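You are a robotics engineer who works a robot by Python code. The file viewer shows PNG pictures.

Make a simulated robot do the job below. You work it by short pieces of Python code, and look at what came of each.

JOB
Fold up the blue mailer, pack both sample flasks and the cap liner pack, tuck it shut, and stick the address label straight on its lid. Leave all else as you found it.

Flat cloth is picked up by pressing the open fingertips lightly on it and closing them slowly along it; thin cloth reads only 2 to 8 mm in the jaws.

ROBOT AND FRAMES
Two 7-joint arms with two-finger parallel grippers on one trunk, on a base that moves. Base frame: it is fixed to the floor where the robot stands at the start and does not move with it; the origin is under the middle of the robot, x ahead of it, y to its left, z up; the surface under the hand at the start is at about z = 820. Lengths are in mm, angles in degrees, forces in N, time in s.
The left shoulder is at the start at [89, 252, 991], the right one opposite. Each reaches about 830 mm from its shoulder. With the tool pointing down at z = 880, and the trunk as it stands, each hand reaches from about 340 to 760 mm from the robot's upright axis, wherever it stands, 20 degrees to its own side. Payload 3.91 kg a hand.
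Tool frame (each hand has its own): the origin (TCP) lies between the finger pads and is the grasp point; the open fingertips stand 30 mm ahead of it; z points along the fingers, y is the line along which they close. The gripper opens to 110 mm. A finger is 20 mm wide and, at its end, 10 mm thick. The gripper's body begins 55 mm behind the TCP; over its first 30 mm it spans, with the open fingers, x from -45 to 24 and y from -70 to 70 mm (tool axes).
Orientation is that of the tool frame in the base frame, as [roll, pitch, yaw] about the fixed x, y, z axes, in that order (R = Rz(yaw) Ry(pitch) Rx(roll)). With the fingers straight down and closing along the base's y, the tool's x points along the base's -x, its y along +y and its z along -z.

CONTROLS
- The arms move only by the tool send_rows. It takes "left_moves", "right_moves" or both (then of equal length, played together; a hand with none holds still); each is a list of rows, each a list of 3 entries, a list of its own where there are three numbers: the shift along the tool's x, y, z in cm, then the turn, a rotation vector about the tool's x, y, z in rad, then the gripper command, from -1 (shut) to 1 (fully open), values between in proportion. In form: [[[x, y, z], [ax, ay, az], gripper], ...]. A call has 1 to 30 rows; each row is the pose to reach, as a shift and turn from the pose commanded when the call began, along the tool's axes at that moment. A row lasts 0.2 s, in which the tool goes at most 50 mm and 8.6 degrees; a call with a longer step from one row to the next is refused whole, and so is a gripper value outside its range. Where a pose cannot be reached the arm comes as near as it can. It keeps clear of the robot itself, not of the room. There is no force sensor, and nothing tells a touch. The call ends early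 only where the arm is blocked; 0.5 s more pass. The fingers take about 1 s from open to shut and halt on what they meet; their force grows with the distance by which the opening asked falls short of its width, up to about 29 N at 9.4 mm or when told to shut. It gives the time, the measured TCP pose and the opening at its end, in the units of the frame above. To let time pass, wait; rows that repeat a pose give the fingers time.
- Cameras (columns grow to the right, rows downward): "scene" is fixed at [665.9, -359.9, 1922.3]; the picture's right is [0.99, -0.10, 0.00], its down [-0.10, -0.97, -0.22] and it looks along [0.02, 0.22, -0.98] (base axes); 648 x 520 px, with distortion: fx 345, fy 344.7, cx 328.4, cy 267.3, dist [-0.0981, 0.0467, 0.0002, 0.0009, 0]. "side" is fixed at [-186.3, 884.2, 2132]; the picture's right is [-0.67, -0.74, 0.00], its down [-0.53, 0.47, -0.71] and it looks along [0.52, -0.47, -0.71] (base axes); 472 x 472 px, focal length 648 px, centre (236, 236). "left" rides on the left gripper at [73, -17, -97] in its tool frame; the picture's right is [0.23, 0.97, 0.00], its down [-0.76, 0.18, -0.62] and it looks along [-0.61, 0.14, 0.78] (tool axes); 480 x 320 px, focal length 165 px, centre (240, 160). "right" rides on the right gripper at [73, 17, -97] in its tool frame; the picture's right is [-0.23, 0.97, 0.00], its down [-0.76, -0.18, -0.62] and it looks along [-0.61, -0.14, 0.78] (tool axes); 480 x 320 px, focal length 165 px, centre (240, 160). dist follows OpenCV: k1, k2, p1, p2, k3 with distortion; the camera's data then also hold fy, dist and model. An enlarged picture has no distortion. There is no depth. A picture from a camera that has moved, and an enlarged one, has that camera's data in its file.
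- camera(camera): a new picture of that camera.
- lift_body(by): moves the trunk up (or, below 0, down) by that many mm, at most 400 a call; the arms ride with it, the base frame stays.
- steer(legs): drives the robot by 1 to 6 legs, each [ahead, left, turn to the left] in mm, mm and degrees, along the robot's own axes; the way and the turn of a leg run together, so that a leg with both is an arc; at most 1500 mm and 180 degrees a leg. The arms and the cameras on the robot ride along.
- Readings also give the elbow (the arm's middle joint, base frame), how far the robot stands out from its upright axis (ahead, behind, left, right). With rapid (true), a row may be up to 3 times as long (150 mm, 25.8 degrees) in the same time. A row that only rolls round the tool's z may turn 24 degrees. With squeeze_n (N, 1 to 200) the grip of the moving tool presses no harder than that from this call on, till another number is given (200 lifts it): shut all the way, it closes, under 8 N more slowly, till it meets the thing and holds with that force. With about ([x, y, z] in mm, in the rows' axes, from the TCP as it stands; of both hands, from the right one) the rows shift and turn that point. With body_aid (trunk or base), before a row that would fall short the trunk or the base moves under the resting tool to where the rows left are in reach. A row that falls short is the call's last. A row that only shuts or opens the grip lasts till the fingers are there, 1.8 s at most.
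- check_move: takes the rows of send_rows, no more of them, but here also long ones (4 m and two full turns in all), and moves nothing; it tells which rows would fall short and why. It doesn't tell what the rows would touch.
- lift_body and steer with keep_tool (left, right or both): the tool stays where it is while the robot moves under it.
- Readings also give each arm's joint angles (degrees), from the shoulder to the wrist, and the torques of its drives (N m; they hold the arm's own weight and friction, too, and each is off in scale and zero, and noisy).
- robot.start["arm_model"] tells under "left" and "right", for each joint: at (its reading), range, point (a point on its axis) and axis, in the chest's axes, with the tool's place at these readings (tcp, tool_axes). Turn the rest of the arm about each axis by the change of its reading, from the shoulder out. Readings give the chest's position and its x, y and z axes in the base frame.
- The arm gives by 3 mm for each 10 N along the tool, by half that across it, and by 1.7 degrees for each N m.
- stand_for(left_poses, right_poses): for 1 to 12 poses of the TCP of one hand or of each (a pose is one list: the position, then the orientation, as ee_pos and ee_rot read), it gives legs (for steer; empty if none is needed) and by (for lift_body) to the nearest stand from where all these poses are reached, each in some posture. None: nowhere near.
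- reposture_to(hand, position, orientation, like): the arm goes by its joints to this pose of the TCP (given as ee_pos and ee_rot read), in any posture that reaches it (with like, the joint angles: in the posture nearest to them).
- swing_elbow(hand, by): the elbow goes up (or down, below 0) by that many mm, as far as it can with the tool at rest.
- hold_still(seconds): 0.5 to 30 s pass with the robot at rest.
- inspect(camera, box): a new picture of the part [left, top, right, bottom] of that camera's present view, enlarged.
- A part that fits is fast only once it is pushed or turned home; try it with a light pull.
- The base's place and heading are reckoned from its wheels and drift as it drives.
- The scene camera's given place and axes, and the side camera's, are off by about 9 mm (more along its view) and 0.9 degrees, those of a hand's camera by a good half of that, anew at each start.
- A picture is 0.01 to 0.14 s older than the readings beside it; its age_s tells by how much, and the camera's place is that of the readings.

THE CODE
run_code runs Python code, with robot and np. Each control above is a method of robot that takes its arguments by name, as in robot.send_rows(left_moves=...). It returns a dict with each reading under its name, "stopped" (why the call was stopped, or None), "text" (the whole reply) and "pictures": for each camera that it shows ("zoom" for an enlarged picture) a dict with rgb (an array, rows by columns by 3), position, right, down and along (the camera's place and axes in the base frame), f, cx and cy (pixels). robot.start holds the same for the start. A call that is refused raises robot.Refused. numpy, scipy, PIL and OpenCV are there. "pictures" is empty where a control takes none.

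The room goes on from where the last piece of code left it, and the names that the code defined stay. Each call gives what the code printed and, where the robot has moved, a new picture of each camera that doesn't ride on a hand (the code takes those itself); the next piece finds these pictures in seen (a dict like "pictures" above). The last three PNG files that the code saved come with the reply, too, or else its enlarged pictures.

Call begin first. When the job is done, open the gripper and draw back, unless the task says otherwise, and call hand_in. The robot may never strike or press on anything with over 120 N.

Request:
begin()

```text
The code runs in /workdir/runs/start0.
time: 0.0
left_ee_pos: [417.3, 360.9, 964.3]
left_ee_rot: [-180.0, 0.0, -179.8]
left_grip_width: 110.0
left_joint angles: [19.4, 118.5, 32.5, 117.9, 120.0, -88.3, 39.7]
left_joint torques: [10.06, 9.26, 5.79, -3.33, 0.11, 0.06, -0.03]
left_elbow: [163.3, 537.6, 1147.5]
right_ee_pos: [494.5, -62.1, 960.7]
right_ee_rot: [180.0, 0.1, 180.0]
right_grip_width: 110.0
right_joint angles: [128.6, 18.0, -65.2, 95.7, -84.9, 115.2, -100.7]
right_joint torques: [17.52, 0.34, 7.2, -0.93, -0.03, 0.11, 0.01]
right_elbow: [415.8, -329.6, 1017.9]
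trunk travel left (down, up): [-250.0, 264.0]
robot x, y, heading: [-1.4, -2.7, -0.1]
stands out: [540.0, 321.0, 617.0, 400.0]
chest position: [74.1, 0.3, 1002.1]
chest axes: [[0.8068, 0.0, -0.5908], [0.0, 1.0, 0.0], [0.5908, 0.0, 0.8068]]
at 0 s; pictures: scene, side
```

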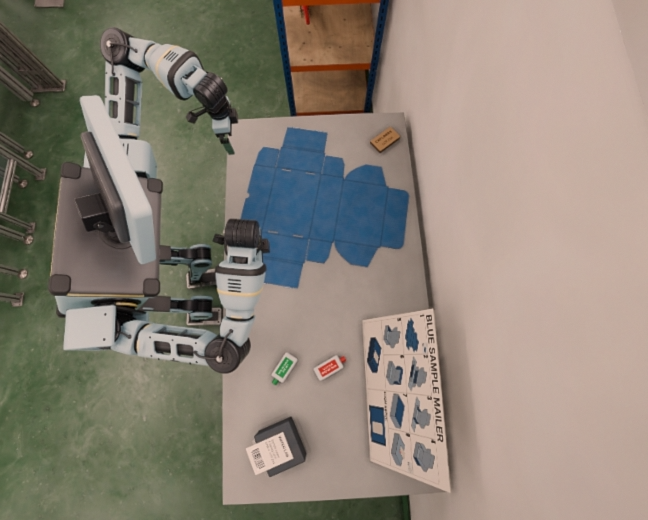

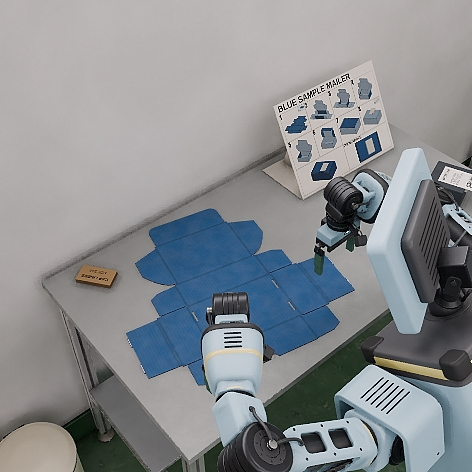

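```python
from PIL import Image
import cv2, json
def save(p,name,scale=1):
    im=Image.fromarray(p['rgb'] if isinstance(p,dict) else p)
    if scale!=1: im=im.resize((int(im.width*scale),int(im.height*scale)),Image.LANCZOS)
    im.save(name)
r=robot.inspect(camera='side',box=[265,50,405,200]); save(r['pictures']['zoom'],'a.png')
print(r['text']); print({k:v for k,v in r['pictures']['zoom'].items() if k!='rgb'}, r['pictures']['zoom']['rgb'].shape)
r=robot.inspect(camera='scene',box=[340,300,470,500]); save(np.rot90(r['pictures']['zoom']['rgb']).copy(),'b.png')
r=robot.inspect(camera='scene',box=[225,110,425,310]); save(r['pictures']['zoom'],'c.png')
print(robot.start.keys()); print(robot.start['arm_model'])
```

```text
3.15 times; it has an f, cx and cy of its own
{'position': array([-186.3,  884.2, 2132. ]), 'right': array([-0.6702, -0.7422,  0.    ]), 'down': array([-0.5258,  0.4748, -0.7058]), 'along': array([ 0.5239, -0.473 , -0.7084]), 'f': 2040.3, 'cx': -75.5, 'cy': 585.3, 'age_s': 0.086} (472, 472, 3)
dict_keys(['stopped', 'text', 'time', 'left_ee_pos', 'left_ee_rot', 'left_grip_width', 'left_joint angles', 'left_joint torques', 'left_elbow', 'right_ee_pos', 'right_ee_rot', 'right_grip_width', 'right_joint angles', 'right_joint torques', 'right_elbow', 'trunk travel left (down, up)', 'robot x, y, heading', 'stands out', 'chest position', 'chest axes', 'pictures', 'arm_model'])
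{'left': {'at': [19.36, 118.5, 32.49, 117.87, 120.03, -88.26, 39.67], 'range': [[-66.0, 170.0], [-23.0, 147.0], [-147.0, 147.0], [2.0, 144.0], [-164.0, 164.0], [-115.0, 115.0], [-172.0, 172.0]], 'point': [[20.0, 182.0, 0.0], [20.0, 252.0, 0.0], [4.2, 339.7, 44.9], [-13.5, 536.8, 171.5], [54.1, 493.9, 236.0], [187.7, 360.7, 325.9], [220.2, 360.7, 281.5]], 'axis': [[0.0, -1.0, 0.0], [0.9435, 0.0, 0.3315], [0.1582, -0.8788, -0.4501], [0.7525, 0.4025, -0.5214], [-0.6391, 0.6373, -0.4305], [-0.5142, -0.7703, -0.377], [-0.591, -0.0003, 0.8067]], 'slides': [False, False, False, False, False, False, False], 'tcp': [300.0, 360.8, 172.6], 'tool_axes': [[-0.8067, -0.0009, -0.591], [-0.0009, 1.0, -0.0003], [0.591, 0.0003, -0.8067]]}, 'right': {'at': [128.59, 18.0, -65.18, 95.66, -84.88, 115.16, -100.7], 'range': [[-66.0, 170.0], [-23.0, 147.0], [-147.0, 147.0], [2.0, 144.0], [-164.0, 164.0], [-115.0, 115.0], [-172.0, 172.0]], 'point': [[20.0, -182.0, 0.0], [20.0, -252.0, 0.0], [94.2, -282.9, 59.2], [266.1, -329.0, 212.5], [276.8, -248.2, 275.2], [252.6, -62.4, 367.5], [285.2, -62.4, 323.2]], 'axis': [[0.0, -1.0, 0.0], [0.6238, 0.0, -0.7816], [0.7433, -0.309, 0.5932], [-0.6675, -0.3993, 0.6285], [-0.1158, 0.8895, 0.4421], [-0.7921, 0.1859, -0.5814], [0.5916, -0.0003, -0.8062]], 'slides': [False, False, False, False, False, False, False], 'tcp': [365.0, -62.4, 214.4], 'tool_axes': [[-0.8062, 0.0003, -0.5916], [0.0004, 1.0, -0.0001], [0.5916, -0.0003, -0.8062]]}}
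at 0 s; pictures: a.png, b.png, c.png
```

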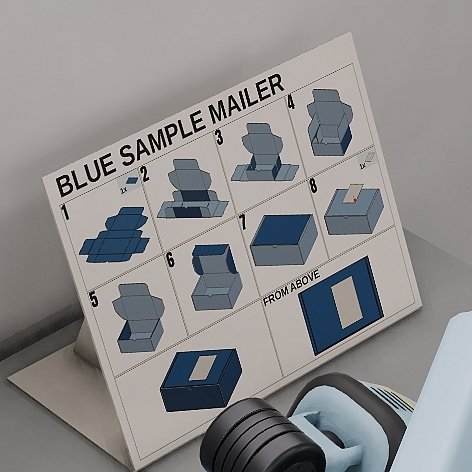

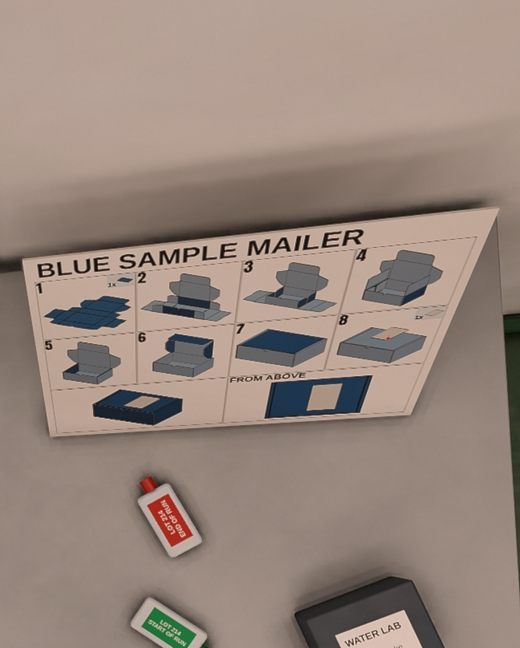

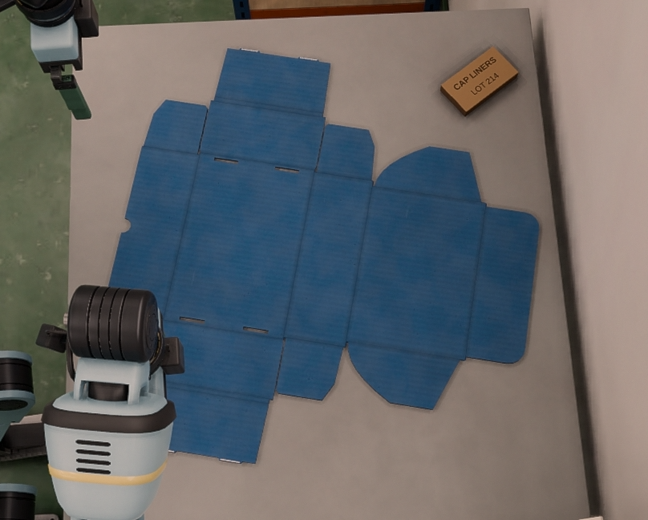

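```python
ims=[]
for b in ([278,84,342,148],[325,68,389,132],[285,120,349,184]):
    r=robot.inspect(camera='side',box=b); ims.append(r['pictures']['zoom']['rgb'])
save(ims[0],'a.png',2);save(ims[1],'b.png',2);save(ims[2],'c.png',2)
```

```text
at 0 s; pictures: a.png, b.png, c.png
```

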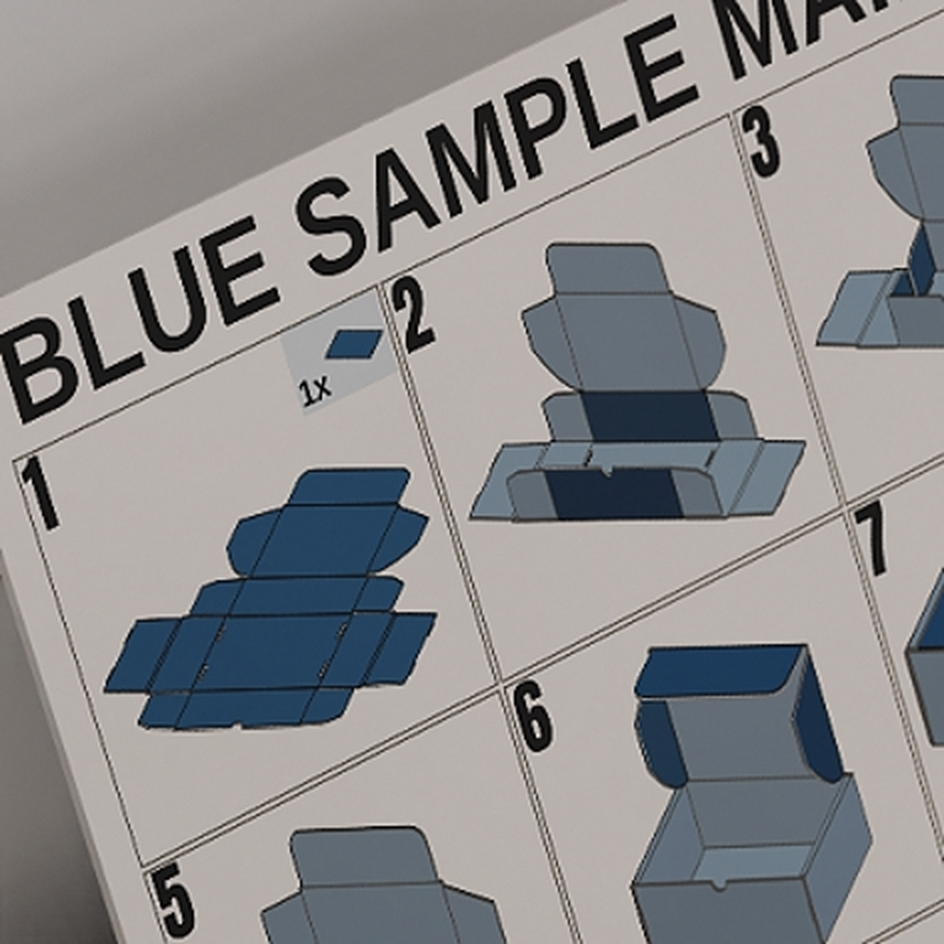

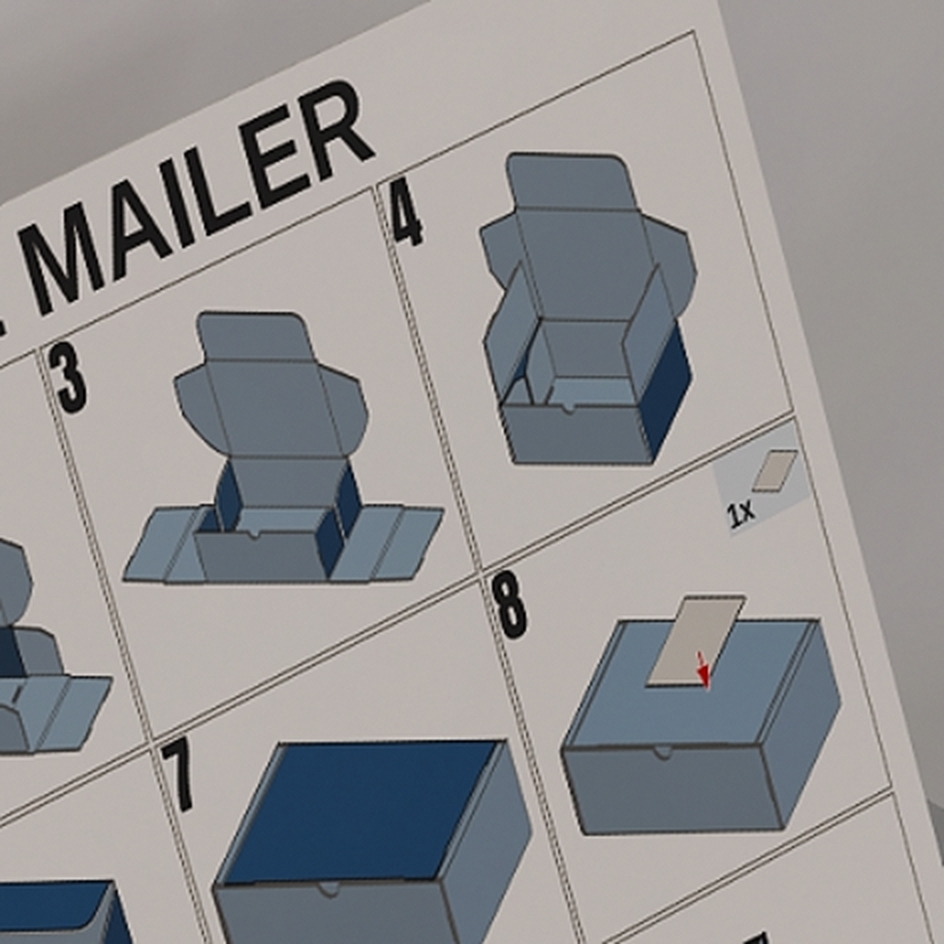

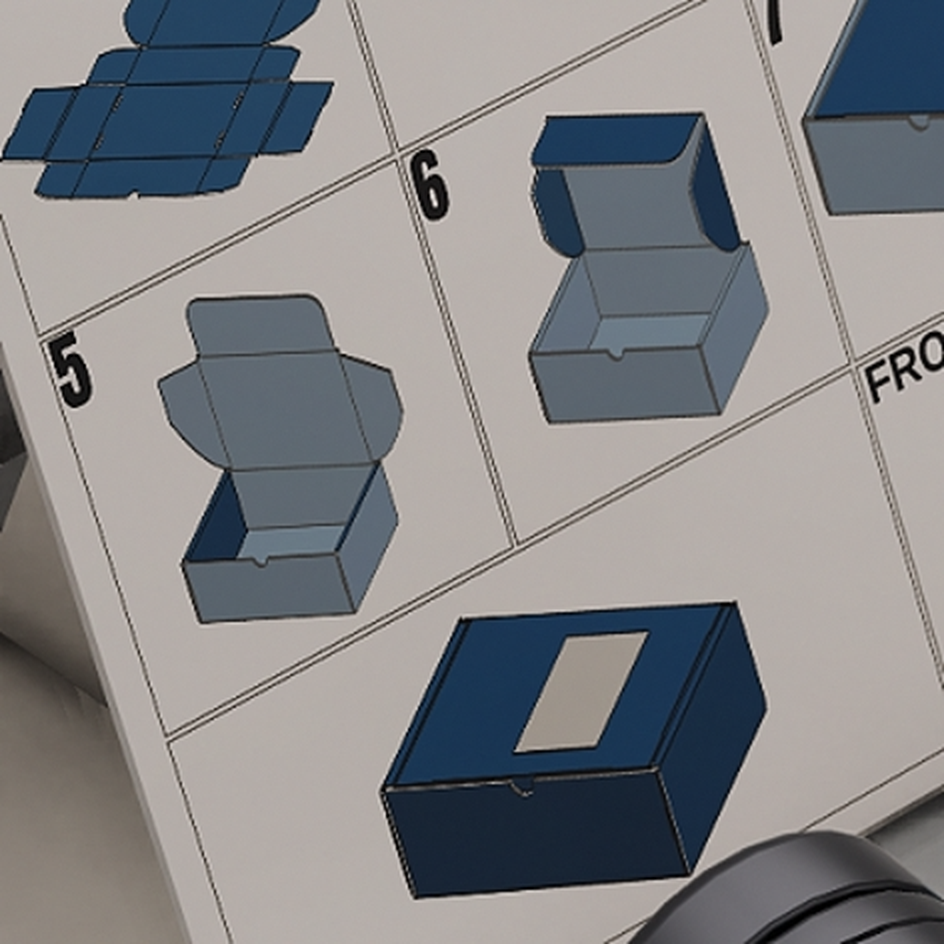

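```python
r=robot.inspect(camera='side',box=[330,110,394,174]); save(r['pictures']['zoom'],'a.png',2)
r=robot.inspect(camera='scene',box=[230,400,330,490]); save(r['pictures']['zoom'],'b.png',1.5)
r=robot.inspect(camera='side',box=[412,140,472,220]); save(r['pictures']['zoom'],'c.png',1.5)
```

```text
at 0 s; pictures: a.png, b.png, c.png
```

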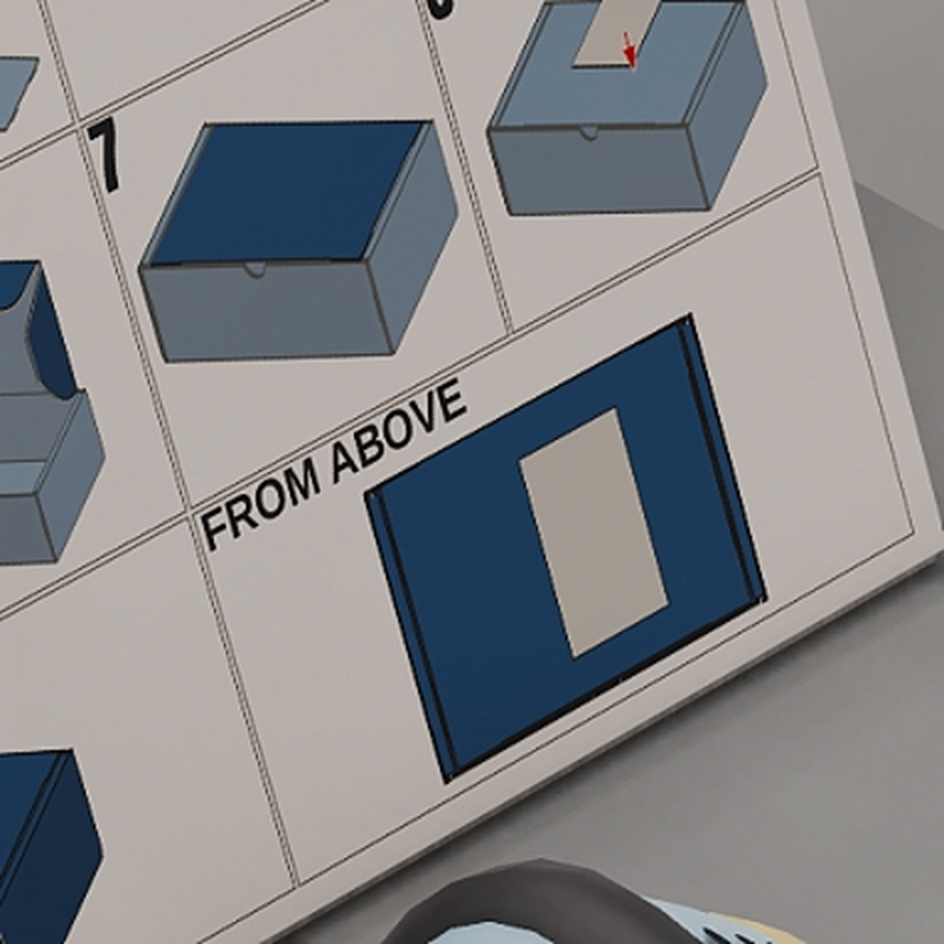

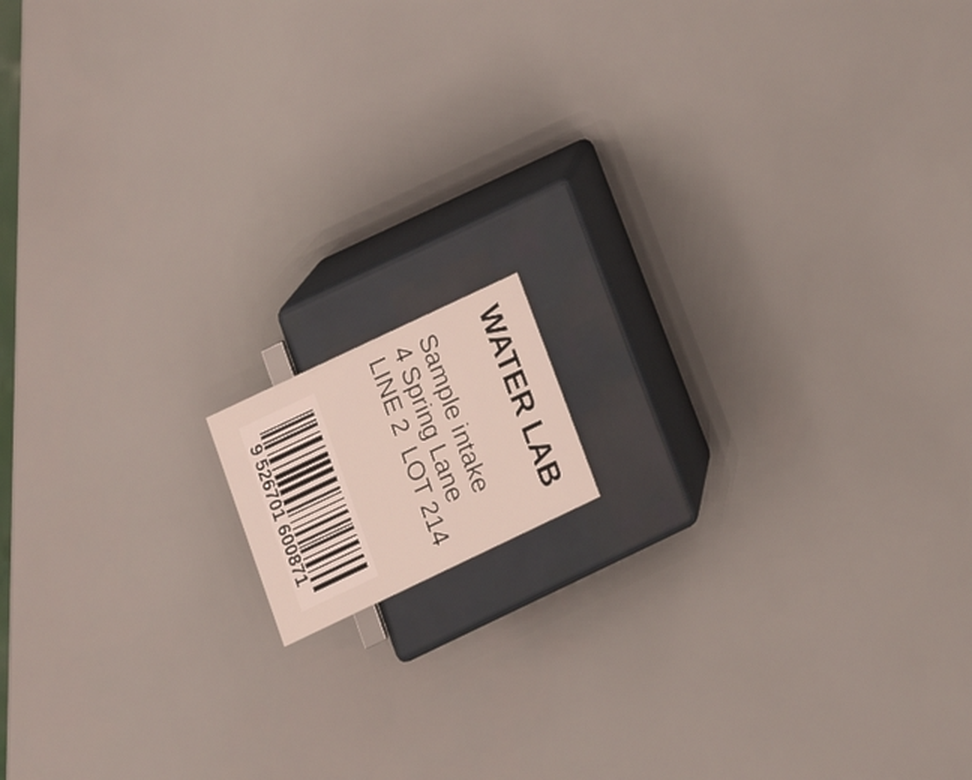

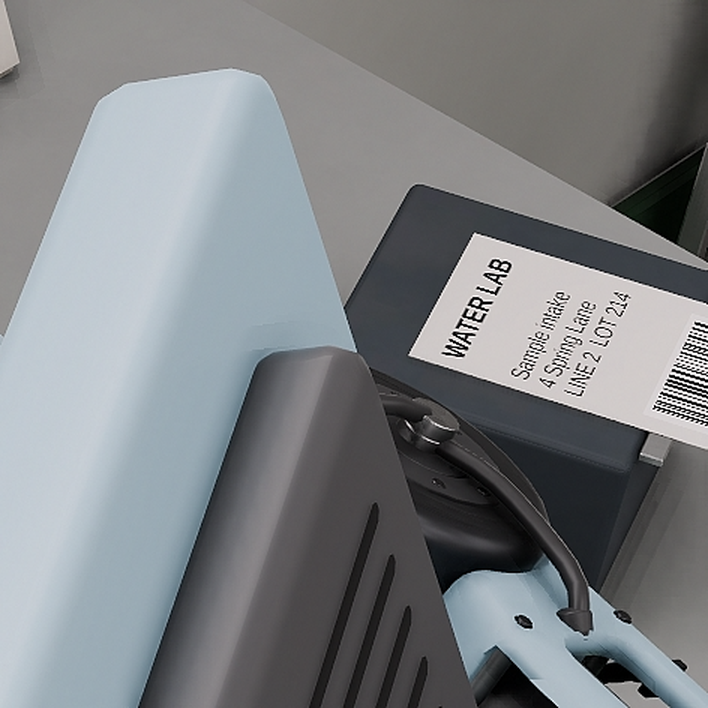

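```python
from scipy.spatial.transform import Rotation as Rot, Slerp
rl=robot.camera(camera='left'); rr=robot.camera(camera='right')
save(rl['pictures']['left'],'a.png',2); save(rr['pictures']['right'],'b.png',2)
print(rl.keys()); print(rl['text'])
print({k:v for k,v in rl['pictures']['left'].items() if k!='rgb'})
print({k:v for k,v in robot.start['pictures']['scene'].items() if k!='rgb'})
print(robot.start['text'])
```

```text
dict_keys(['stopped', 'text', 'taken', 'pictures'])
taken
{'position': array([ 344.6,  343.3, 1062.5]), 'right': array([-2.266e-01,  9.740e-01,  2.000e-04]), 'down': array([0.7619, 0.1771, 0.623 ]), 'along': array([ 0.6068,  0.1412, -0.7822]), 'f': 164.6, 'cx': 240.0, 'cy': 160.0, 'age_s': 0.031}
{'position': array([ 665.9, -359.9, 1922.3]), 'right': array([ 0.995 , -0.0999,  0.    ]), 'down': array([-0.0974, -0.9703, -0.2213]), 'along': array([ 0.0221,  0.2202, -0.9752]), 'f': 345.0, 'cx': 328.4, 'cy': 267.3, 'fy': 344.7, 'dist': array([-0.0981,  0.0467,  0.0002,  0.0009,  0.    ]), 'model': 'radial', 'age_s': 0.112}
time: 0.0
left_ee_pos: [417.3, 360.9, 964.3]
left_ee_rot: [-180.0, 0.0, -179.8]
left_grip_width: 110.0
left_joint angles: [19.4, 118.5, 32.5, 117.9, 120.0, -88.3, 39.7]
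left_joint torques: [10.06, 9.26, 5.79, -3.33, 0.11, 0.06, -0.03]
left_elbow: [163.3, 537.6, 1147.5]
right_ee_pos: [494.5, -62.1, 960.7]
right_ee_rot: [180.0, 0.1, 180.0]
right_grip_width: 110.0
right_joint angles: [128.6, 18.0, -65.2, 95.7, -84.9, 115.2, -100.7]
right_joint torques: [17.52, 0.34, 7.2, -0.93, -0.03, 0.11, 0.01]
right_elbow: [415.8, -329.6, 1017.9]
trunk travel left (down, up): [-250.0, 264.0]
robot x, y, heading: [-1.4, -2.7, -0.1]
stands out: [540.0, 321.0, 617.0, 400.0]
chest position: [74.1, 0.3, 1002.1]
chest axes: [[0.8068, 0.0, -0.5908], [0.0, 1.0, 0.0], [0.5908, 0.0, 0.8068]]
at 0 s; pictures: a.png, b.png
```

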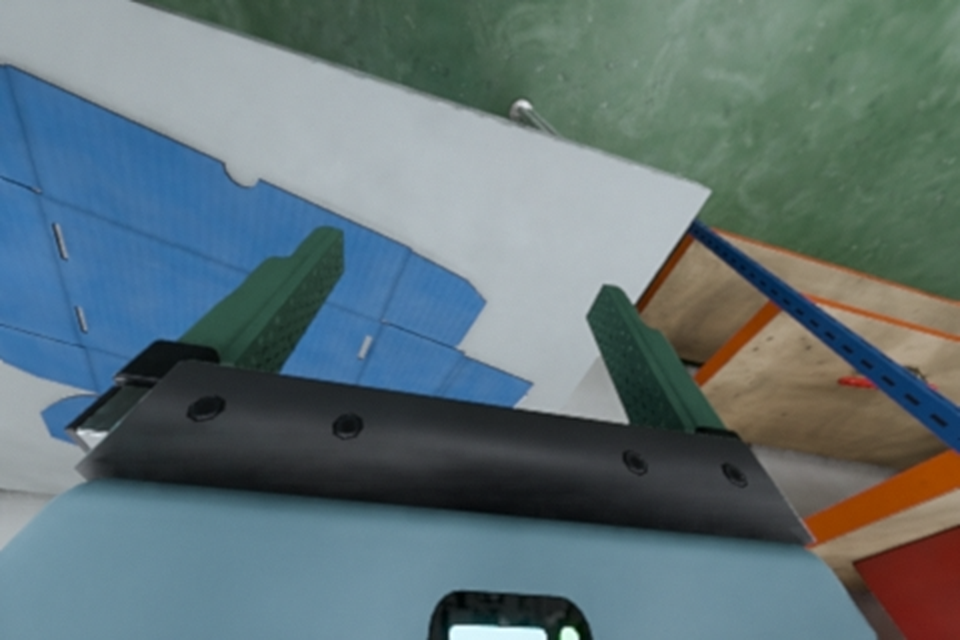

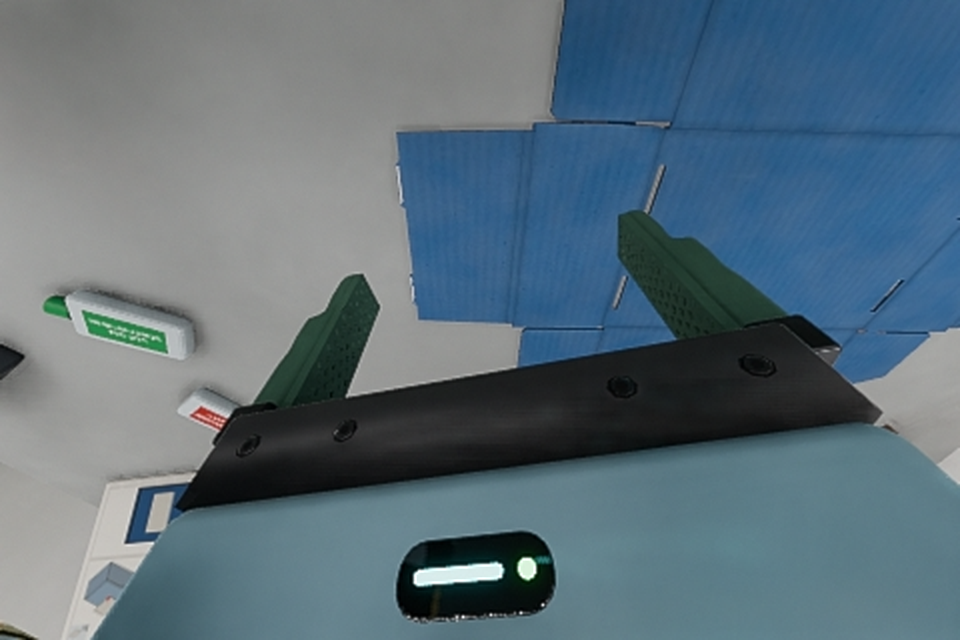

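```python
np.set_printoptions(precision=1,suppress=True,linewidth=150)
def E(e): return Rot.from_euler('xyz',e,degrees=True).as_matrix()
def toE(M): return Rot.from_matrix(M).as_euler('xyz',degrees=True)
def Rz(a): return Rot.from_euler('z',a,degrees=True).as_matrix()
def Rx(a): return Rot.from_euler('x',a,degrees=True).as_matrix()
def Ry(a): return Rot.from_euler('y',a,degrees=True).as_matrix()
def Rax(ax,a):
    ax=np.array(ax,float); return Rot.from_rotvec(ax/np.linalg.norm(ax)*np.radians(a)).as_matrix()
def V(*a): return np.array(a,float)
DOWN=np.diag([-1.,1,-1])
HN={'L':'left','R':'right'}
last=dict(robot.start)
cmd={}
def sync(r=None,hands='LR'):
    r=r or last
    for h in hands:
        g=cmd[h][2] if h in cmd else 110.
        cmd[h]=[np.array(r[HN[h]+'_ee_pos'],float),E(r[HN[h]+'_ee_rot']),g]
sync()
def meas(h): return np.array(last[HN[h]+'_ee_pos'],float),E(last[HN[h]+'_ee_rot'])
def status(hands='LR'):
    for h in hands:
        n=HN[h]; p,M=meas(h)
        print(h,'pos',p,'rot',np.array(last[n+'_ee_rot']),'w',last[n+'_grip_width'],'err',p-cmd[h][0],'%.1fdeg'%np.degrees(Rot.from_matrix(M@cmd[h][1].T).magnitude()),'q',np.array(last[n+'_joint angles']).round(0),'el',np.array(last[n+'_elbow']).round(0))
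    print('t',last['time'],'stopped',last['stopped'])
def interp(a,b,n):
    s=Slerp([0,1],Rot.from_matrix([a[1],b[1]]))
    return [[a[0]+(b[0]-a[0])*t,s(t).as_matrix(),a[2]+(b[2]-a[2])*t] for t in np.arange(1,n+1)/n]
def nsteps(a,b,v,w):
    d=np.linalg.norm(b[0]-a[0]); an=np.degrees(Rot.from_matrix(b[1]@a[1].T).magnitude())
    return max(1,int(np.ceil(max(d/v,an/w)-1e-6)))
def rows_of(h,poses,base=None):
    p0,M0,_=base or cmd[h]
    return [[(M0.T@(p-p0)/10).tolist(),Rot.from_matrix(M0.T@M).as_rotvec().tolist(),float(np.clip(g/55-1,-1,1))] for p,M,g in poses]
def fill(prev,w):
    w=list(w)+[None]*(3-len(w))
    return [prev[0] if w[0] is None else np.array(w[0],float),prev[1] if w[1] is None else w[1],prev[2] if w[2] is None else w[2]]
def plan(L=None,R=None,v=35,w=7):
    W={h:x for h,x in (('L',L),('R',R)) if x is not None}
    W={h:(x if isinstance(x,list) else [x]) for h,x in W.items()}
    n=max(len(x) for x in W.values())
    out={h:[] for h in W}; prev={h:cmd[h] for h in W}
    for i in range(n):
        nx={h:(fill(prev[h],W[h][i]) if i<len(W[h]) else prev[h]) for h in W}
        k=max(nsteps(prev[h],nx[h],v,w) for h in W)
        for h in W: out[h]+=interp(prev[h],nx[h],k)
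        prev=nx
    return out
def play(out,**kw):
    global last
    n=len(next(iter(out.values())))
    for i in range(0,n,30):
        a={HN[h]+'_moves':rows_of(h,out[h][i:i+30]) for h in out}
        r=robot.send_rows(**a,**kw); last=r
        for h in out: cmd[h]=list(out[h][i:i+30][-1])
        if r['stopped']:
            print('STOPPED',r['stopped']); print(r['text']); sync(r,''.join(out)); return False
    return True
def go(L=None,R=None,v=35,w=7,quiet=False,**kw):
    out=plan(L,R,v,w); ok=play(out,**kw)
    if not quiet: status(''.join(out))
    return ok
def chk(L=None,R=None):
    a={}
    for h,x in (('L',L),('R',R)):
        if x is None: continue
        x=x if isinstance(x,list) else [x]; ps=[];prev=cmd[h]
        for w in x: prev=fill(prev,w); ps.append(prev)
        a[HN[h]+'_moves']=rows_of(h,ps)
    r=robot.check_move(**a); print(r['text']); return r
def ray(p,u,v):
    if 'dist' in p:
        K=np.array([[p['f'],0,p['cx']],[0,p.get('fy',p['f']),p['cy']],[0,0,1]])
        x,y=cv2.undistortPoints(np.array([[[u,v]]],float),K,np.array(p['dist']))[0,0]
    else: x,y=(u-p['cx'])/p['f'],(v-p['cy'])/p['f']
    d=x*np.array(p['right'])+y*np.array(p['down'])+np.array(p['along'])
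    return np.array(p['position'],float),d/np.linalg.norm(d)
def onz(p,u,v,z=820):
    o,d=ray(p,u,v); return o+d*(z-o[2])/d[2]
def proj(p,X):
    X=np.atleast_2d(X)-p['position']; c=np.stack([X@p['right'],X@p['down'],X@p['along']],1)
    x=c[:,0]/c[:,2]; y=c[:,1]/c[:,2]
    if 'dist' in p:
        k1,k2,p1,p2,k3=p['dist']; r2=x*x+y*y; s=1+k1*r2+k2*r2*r2+k3*r2**3
        x,y=x*s+2*p1*x*y+p2*(r2+2*x*x),y*s+p1*(r2+2*y*y)+2*p2*x*y
    return np.stack([p['cx']+p['f']*x,p['cy']+p.get('fy',p['f'])*y],1)
def zoom(c,box): return robot.inspect(camera=c,box=[int(b) for b in box])['pictures']['zoom']
def cam(c): return robot.camera(camera=c)['pictures'][c]
go(R=(V(440,-250,1050),))
z=zoom('scene',[225,110,425,310]); save(z,'a.png',2)
print({k:v for k,v in z.items() if k!='rgb'})
print(last['text'])
```

```text
R pos [ 440.8 -249.8 1049.6] rot [179.9   0.1 180. ] w 110.0 err [ 0.8  0.2 -0.4] 0.1deg q [ 153.   50.  -79.  107.  -62.  114. -115.] el [ 299. -487. 1098.]
t 1.9 stopped None
{'position': array([ 665.9, -359.9, 1922.3]), 'right': array([ 1. , -0.1,  0. ]), 'down': array([-0.1, -1. , -0.2]), 'along': array([ 0. ,  0.2, -1. ]), 'f': 874.5, 'cx': 333.3, 'cy': 410.0, 'age_s': 0.078}
time: 1.9
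left_ee_pos: [417.4, 360.9, 964.1]
left_ee_rot: [-180.0, 0.0, -179.8]
left_grip_width: 110.0
left_joint angles: [19.7, 118.5, 32.6, 117.7, 120.3, -88.6, 39.6]
left_joint torques: [9.68, 9.73, 5.91, -3.4, 0.11, 0.01, -0.05]
left_elbow: [165.1, 536.5, 1148.9]
right_ee_pos: [440.8, -249.8, 1049.6]
right_ee_rot: [179.9, 0.1, 180.0]
right_grip_width: 110.0
right_joint angles: [153.1, 49.7, -78.6, 106.7, -62.2, 114.0, -115.3]
right_joint torques: [12.52, -3.08, 6.23, -3.54, -0.09, 0.2, 0.08]
right_elbow: [299.2, -487.2, 1098.0]
right joints allow a turn about the tool's z of: [290.0, -50.0]
trunk travel left (down, up): [-250.0, 264.0]
robot x, y, heading: [-1.4, -2.7, -0.1]
stands out: [490.0, 321.0, 617.0, 559.0]
chest position: [73.5, -0.4, 1000.8]
chest axes: [[0.8054, 0.0, -0.5927], [-0.0001, 1.0, 0.0], [0.5927, 0.0001, 0.8054]]
at 2 s; pictures: scene, side, a.png
```

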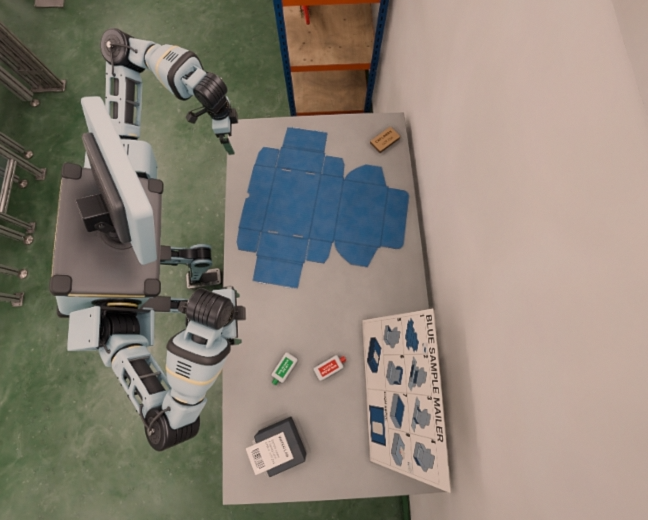

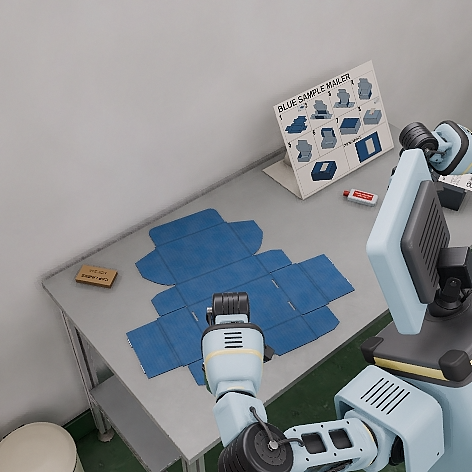

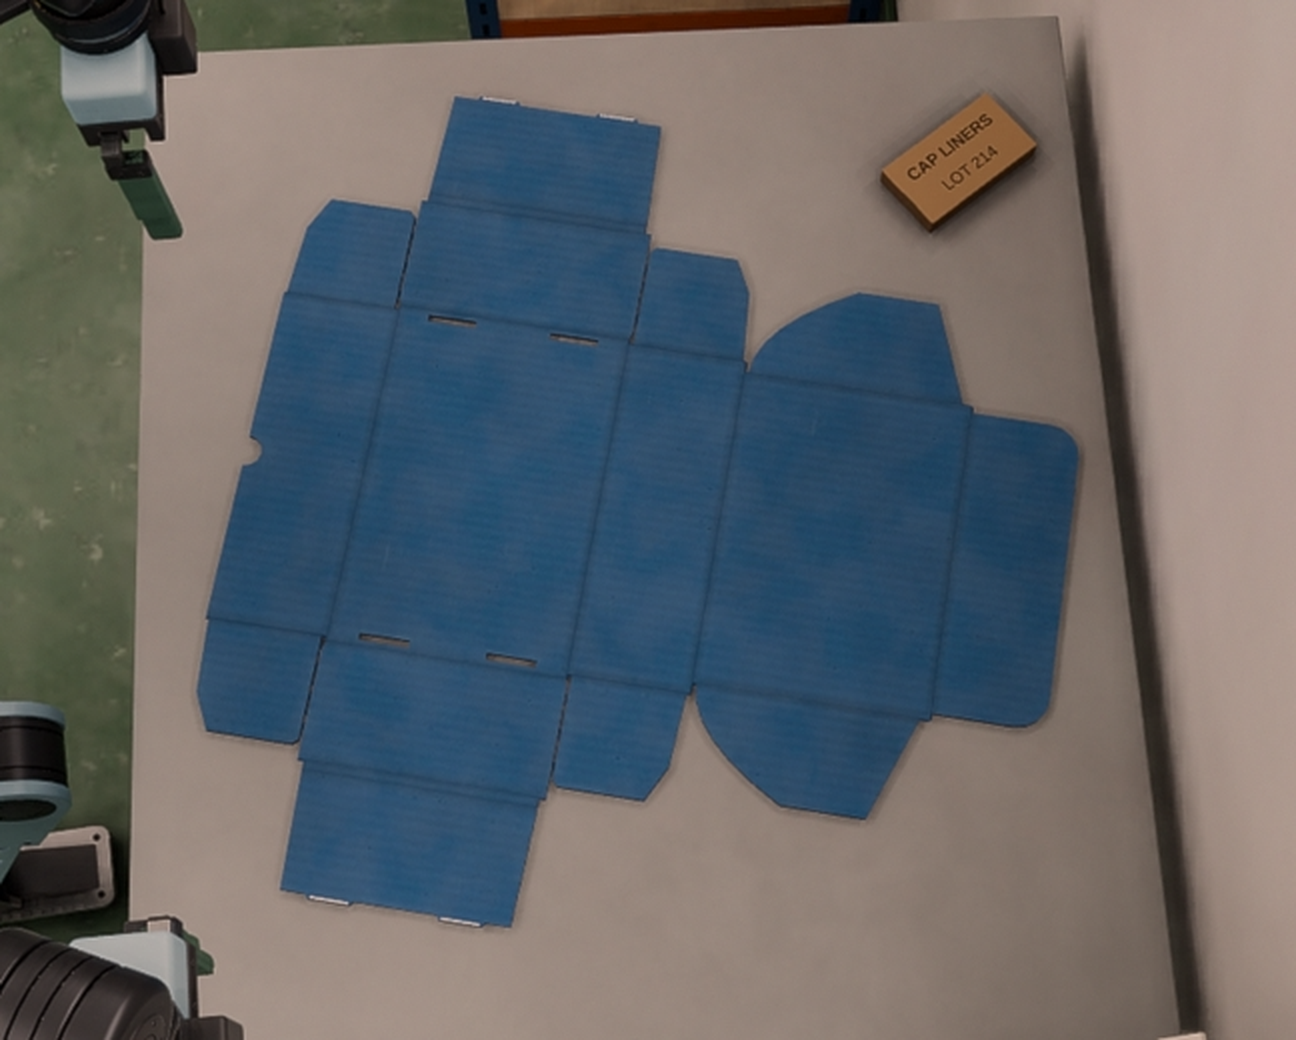

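```python
z0=z
pts=dict(bFL=(399,308),bBL=(630,342),bFR=(325,637),bBR=(568,677),fL=(286,292),fR=(207,617),kL=(747,361),kR=(692,693),lL=(973,408),lR=(932,720),tL=(1078,450),tR=(1049,705),
 sLf=(423,201),sLb=(651,235),iLf=(455,97),iLb=(661,127),sRf=(299,759),sRb=(545,799),iRf=(281,889),iRb=(512,927),
 eFL1=(333,200),eFL2=(413,212),eFR1=(207,731),eFR2=(297,743),eBL1=(655,249),eBL2=(738,260),eBR1=(555,787),eBR2=(645,800),
 dL0=(749,373),dL1=(861,293),dL2=(939,305),dL3=(963,405),dR0=(696,686),dR1=(781,806),dR2=(866,819),dR3=(921,719),
 s1a=(429,319),s1b=(476,324),s2a=(551,336),s2b=(598,342),s3a=(359,636),s3b=(410,643),s4a=(487,657),s4b=(536,663),notch=(247,451),
 T1=(145,250),T2=(130,900),T3=(1057,17),T4=(1178,1020),T5=(200,53))
P={k:onz(z0,u/2,v/2,822) for k,(u,v) in pts.items()}
c=(P['bFL']+P['bBL']+P['bFR']+P['bBR'])/4
d=(P['bFL']+P['bBL']-P['bFR']-P['bBR']); yaw=np.degrees(np.arctan2(-d[0],d[1]))
print(c,yaw)
for k in P: print(k,P[k],Rz(-yaw)@(P[k]-c))
zs=zoom('side',[120,200,360,400]); save(zs,'a.png',2)
```

```text
[589.3 130.  822. ] -15.256649377732879
bFL [543.1 268.  822. ] [-80.9 121.    0. ]
bBL [699.5 226.5 822. ] [ 80.9 122.1   0. ]
bFR [478.6  34.5 822. ] [ -81.6 -121.2    0. ]
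bBR [636.   -9.1 822. ] [  81.6 -121.9    0. ]
fL [466. 288. 822.] [-160.5  120.     0. ]
fR [401.6  56.2 822. ] [-161.6 -120.6    0. ]
kL [778.  204.3 822. ] [162.5 121.3   0. ]
kR [715.9 -28.1 822. ] [ 163.8 -119.2    0. ]
lL [927.4 154.2 822. ] [319.8 112.3   0. ]
lR [870.1 -62.1 822. ] [ 321.5 -111.4    0. ]
tL [993.9 116.5 822. ] [393.9  93.5   0. ]
tR [947.7 -59.6 822. ] [395.7 -88.6   0. ]
sLf [565.3 348.6 822. ] [-80.7 204.6   0. ]
sLb [721.8 306.3 822. ] [ 81.5 205.    0. ]
iLf [593.7 428.7 822. ] [-74.4 289.4   0. ]
iLb [737.2 390.1 822. ] [ 74.2 289.9   0. ]
sRf [457.1 -47.1 822. ] [ -81.  -205.6    0. ]
sRb [614.  -89.7 822. ] [  81.6 -205.5    0. ]
iRf [ 441.  -131.8  822. ] [ -74.2 -291.6    0. ]
iRb [ 586.  -171.1  822. ] [  76.  -291.3    0. ]
eFL1 [502.5 355.7 822. ] [-143.1  194.9    0. ]
eFL2 [557.7 340.7 822. ] [-85.9 195.    0. ]
eFR1 [398.3 -22.2 822. ] [-144.2 -197.1    0. ]
eFR2 [456.3 -36.2 822. ] [ -84.5 -195.3    0. ]
eBL1 [723.5 295.2 822. ] [ 86.  194.8   0. ]
eBL2 [780.2 281.  822. ] [144.4 196.    0. ]
eBR1 [621.1 -82.4 822. ] [  86.6 -196.5    0. ]
eBR2 [678.3 -96.9 822. ] [ 145.5 -195.4    0. ]
dL0 [778.3 195.2 822. ] [165.2 112.7   0. ]
dL1 [862.1 247.4 822. ] [232.3 185.1   0. ]
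dL2 [914.7 233.  822. ] [286.8 185.    0. ]
dL3 [920.9 157.  822. ] [312.8 113.4   0. ]
dR0 [719.  -23.6 822. ] [ 165.6 -114.     0. ]
dR1 [ 765.3 -109.6  822. ] [ 232.9 -184.8    0. ]
dR2 [ 818.9 -123.6  822. ] [ 288.3 -184.2    0. ]
dR3 [863.1 -60.7 822. ] [ 314.3 -111.9    0. ]
s1a [563.1 257.6 822. ] [-58.8 116.3   0. ]
s1b [595.1 250.6 822. ] [-26.1 117.9   0. ]
s2a [645.8 236.4 822. ] [ 26.5 117.6   0. ]
s2b [677.6 228.7 822. ] [ 59.2 118.5   0. ]
s3a [501.   32.9 822. ] [ -59.6 -116.8    0. ]
s3b [534.2  24.7 822. ] [ -25.4 -116.     0. ]
s4a [584.1  10.  822. ] [  26.5 -117.1    0. ]
s4b [615.9   2.6 822. ] [  59.1 -115.9    0. ]
notch [433.6 172.  822. ] [-161.3   -0.4    0. ]
T1 [370. 330. 822.] [-264.2  135.2    0. ]
T2 [ 344.7 -129.3  822. ] [-167.7 -314.5    0. ]
T3 [1029.8  450.4  822. ] [340.6 425.1   0. ]
T4 [ 997.9 -271.9  822. ] [ 500.  -280.2    0. ]
T5 [414.5 482.6 822. ] [-261.4  294.2    0. ]
at 2 s; pictures: a.png
```

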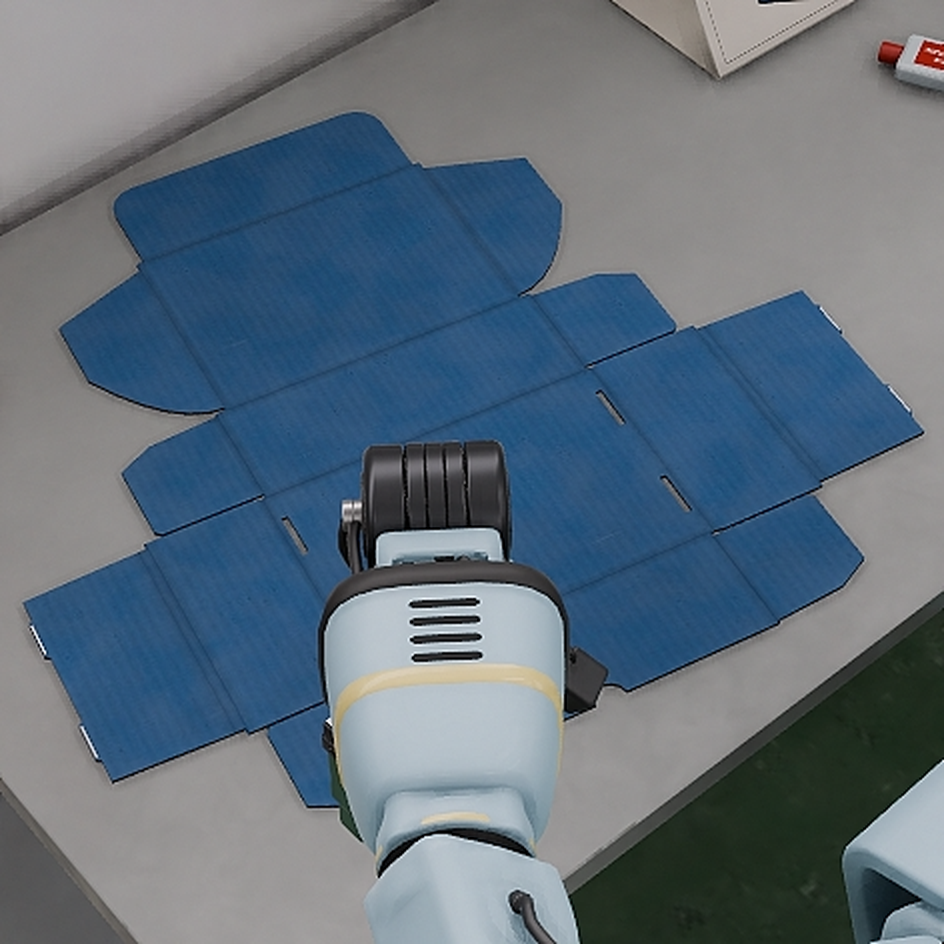

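```python
AM=robot.start['arm_model']
def chest():
    return np.array(last['chest position'],float),np.array(last['chest axes'],float).T
def fk(h,q,ch=None):
    m=AM[HN[h]]; Rm=np.eye(3); t=np.zeros(3); pts=[];axs=[]
    for i in range(7):
        a=np.array(m['axis'][i]);p=np.array(m['point'][i])
        pts.append(Rm@p+t); axs.append(Rm@a/np.linalg.norm(a))
        r=Rax(a,q[i]-m['at'][i]); t=Rm@(p-r@p)+t; Rm=Rm@r
    cp,cR=ch or chest()
    return cR@(Rm@np.array(m['tcp'])+t)+cp, cR@Rm@np.array(m['tool_axes']).T, np.array(pts)@cR.T+cp, np.array(axs)@cR.T
for h in 'LR':
    p,M,pp,ax=fk(h,last[HN[h]+'_joint angles']); print(p,toE(M),meas(h)[0]); print(pp)
CAL=[]
def calshot(h):
    p=cam(HN[h]); CAL.append((h,meas(h),p)); return p
go(L=(V(500,250,1000),Rz(-15)@DOWN),R=(V(480,-120,1000),Rz(-15)@DOWN))
a=calshot('L');b=calshot('R'); save(a,'a.png',2); save(b,'b.png',2)
```

```text
[416.9 360.6 964.9] [-180.    -0.1 -179.9] [417.4 360.9 964.1]
[[  89.6  181.6  988.9]
 [  89.6  251.6  988.9]
 [ 103.2  339.3 1034.6]
 [ 163.3  536.4 1147.4]
 [ 255.9  493.7 1160.2]
 [ 417.1  360.7 1155. ]
 [ 417.   360.7 1099.9]]
[ 440.2 -249.6 1049.3] [ 180.     0.1 -179.9] [ 440.8 -249.8 1049.6]
[[  89.6 -182.4  988.9]
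 [  89.6 -252.4  988.9]
 [ 147.3 -328.6 1018. ]
 [ 299.2 -487.2 1101.2]
 [ 359.  -422.4 1154.1]
 [ 440.  -249.7 1239.2]
 [ 440.1 -249.7 1184.2]]
L pos [ 500.6  248.6 1002. ] rot [-179.9   -0.3  164.6] w 110.0 err [ 0.6 -1.4  2. ] 0.5deg q [ -2. 139.  53. 100. 127. -87.  30.] el [ 267.  451. 1190.]
R pos [ 480.  -119.1  999. ] rot [-179.8   -0.3  165.1] w 110.0 err [ 0.   0.9 -1. ] 0.4deg q [149.  30. -85. 100. -67. 103. -92.] el [ 369. -394. 1112.]
t 3.4 stopped None
at 3 s; pictures: scene, side, a.png, b.png
```

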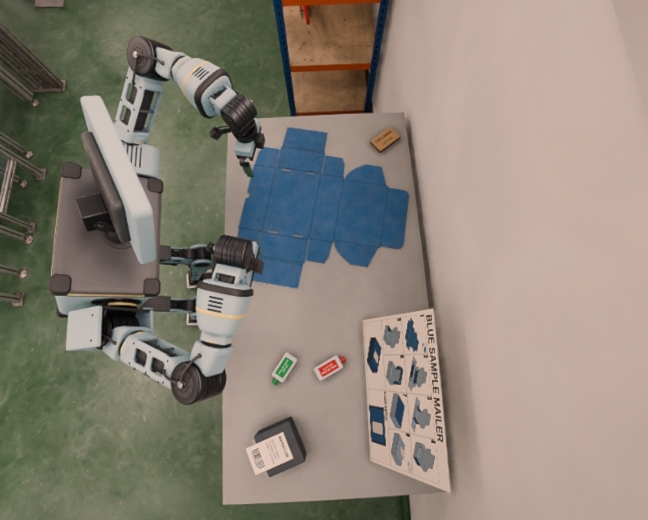

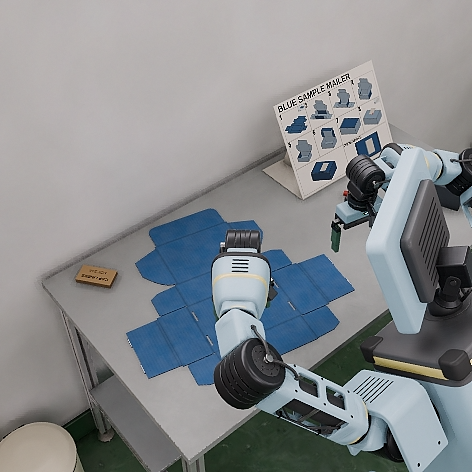

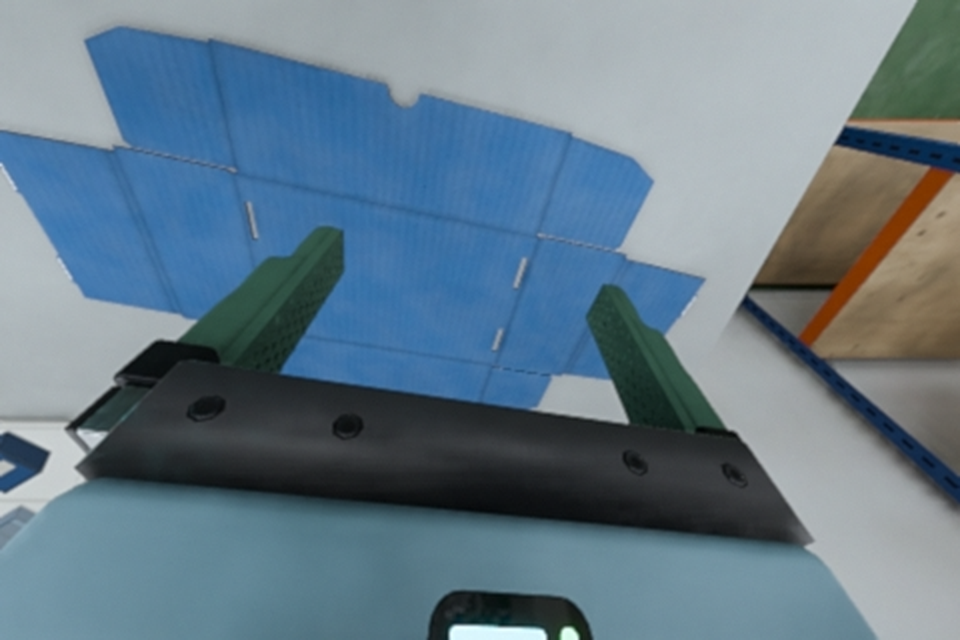

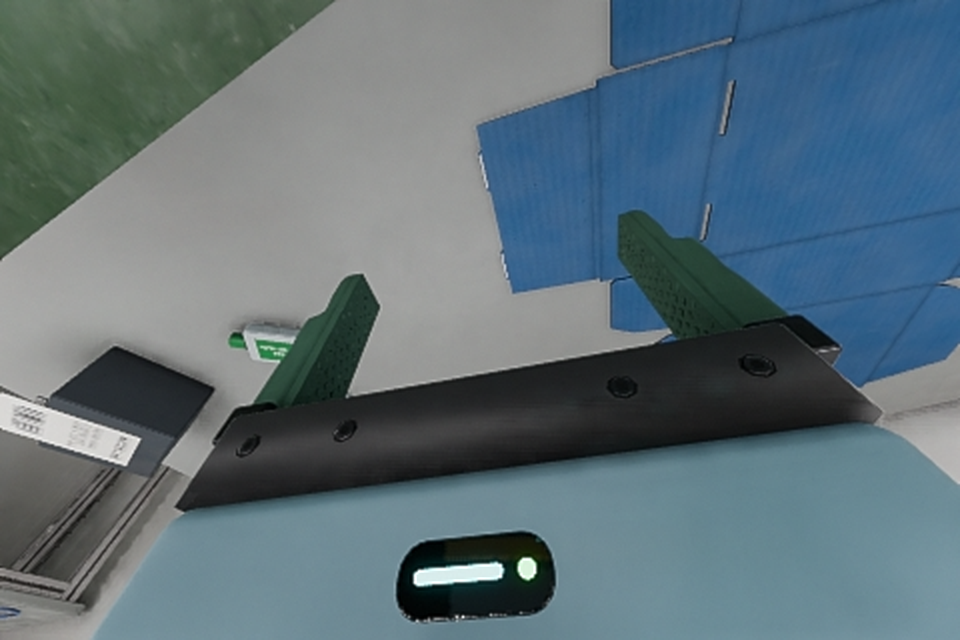

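```python
def sheet(ps,name,cols=2,scale=1):
    ims=[p['rgb'] if isinstance(p,dict) else p for p in ps]
    h=max(i.shape[0] for i in ims); w=max(i.shape[1] for i in ims)
    rows=(len(ims)+cols-1)//cols; S=np.zeros((rows*h,cols*w,3),np.uint8)
    for k,i in enumerate(ims): S[k//cols*h:k//cols*h+i.shape[0],k%cols*w:k%cols*w+i.shape[1]]=i
    save(S,name,scale)
def still(t=0.5):
    global last
    last=robot.hold_still(seconds=t)
for Lp,Rp in [((V(620,270,950),Rz(-15)@Ry(-25)@DOWN),(V(580,-60,950),Rz(-15)@Ry(-25)@DOWN)),
              ((V(600,300,930),Rz(-60)@Ry(-10)@DOWN),(V(540,-50,930),Rz(35)@Ry(-10)@DOWN)),
              ((V(690,230,960),Rz(-30)@Ry(-20)@DOWN),(V(670,-50,950),Rz(10)@Ry(-25)@DOWN)),
              ((V(520,260,900),Rz(10)@Ry(-10)@DOWN),(V(520,-30,900),Rz(-25)@Ry(-10)@DOWN))]:
    go(L=Lp,R=Rp); still(); calshot('L');calshot('R')
sheet([c[2] for c in CAL[2:]],'a.png')
```

```text
L pos [621.2 270.  950.5] rot [-179.9   24.8  165. ] w 110.0 err [1.2 0.  0.5] 0.2deg q [-11. 136.  51.  96. 108. -60.  28.] el [ 291.  465. 1153.]
R pos [579.8 -59.9 952.4] rot [179.9  24.9 164.9] w 110.0 err [-0.2  0.1  2.4] 0.1deg q [147.  18. -94.  94. -95.  91. -91.] el [ 397. -328. 1104.]
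t 4.6 stopped None
L pos [600.2 298.6 931.2] rot [-180.    10.1  119.7] w 110.0 err [ 0.2 -1.4  1.2] 0.3deg q [-19. 136.  58.  84. 120. -78. -29.] el [ 309.  466. 1124.]
R pos [539.7 -49.4 931. ] rot [ 180.     9.8 -144.9] w 110.0 err [-0.3  0.6  1. ] 0.2deg q [ 141.   22.  -88.   94.  -81.   89. -142.] el [ 400. -353. 1073.]
t 7.1 stopped None
L pos [688.6 228.7 962.3] rot [179.8  20.1 149.9] w 110.0 err [-1.4 -1.3  2.3] 0.2deg q [-33. 147.  80.  69. 104. -78.   5.] el [ 364.  412. 1089.]
R pos [668.9 -51.3 950.2] rot [-179.9   24.7 -169.7] w 110.0 err [-1.1 -1.3  0.2] 0.4deg q [ 141.   15.  -91.   72.  -96.   81. -132.] el [ 408. -307. 1076.]
t 9.2 stopped None
L pos [517.7 258.3 900. ] rot [-179.9   10.4 -170. ] w 110.0 err [-2.3 -1.7  0. ] 0.4deg q [-23. 128.  69. 112.  99. -82.  68.] el [ 289.  494. 1097.]
R pos [520.4 -31.5 898.6] rot [-179.9   10.2  155.2] w 110.0 err [ 0.4 -1.5 -1.4] 0.3deg q [141.  16. -92.  96. -85.  93. -76.] el [ 404. -315. 1076.]
t 11.4 stopped None
at 12 s; pictures: scene, side, a.png
```

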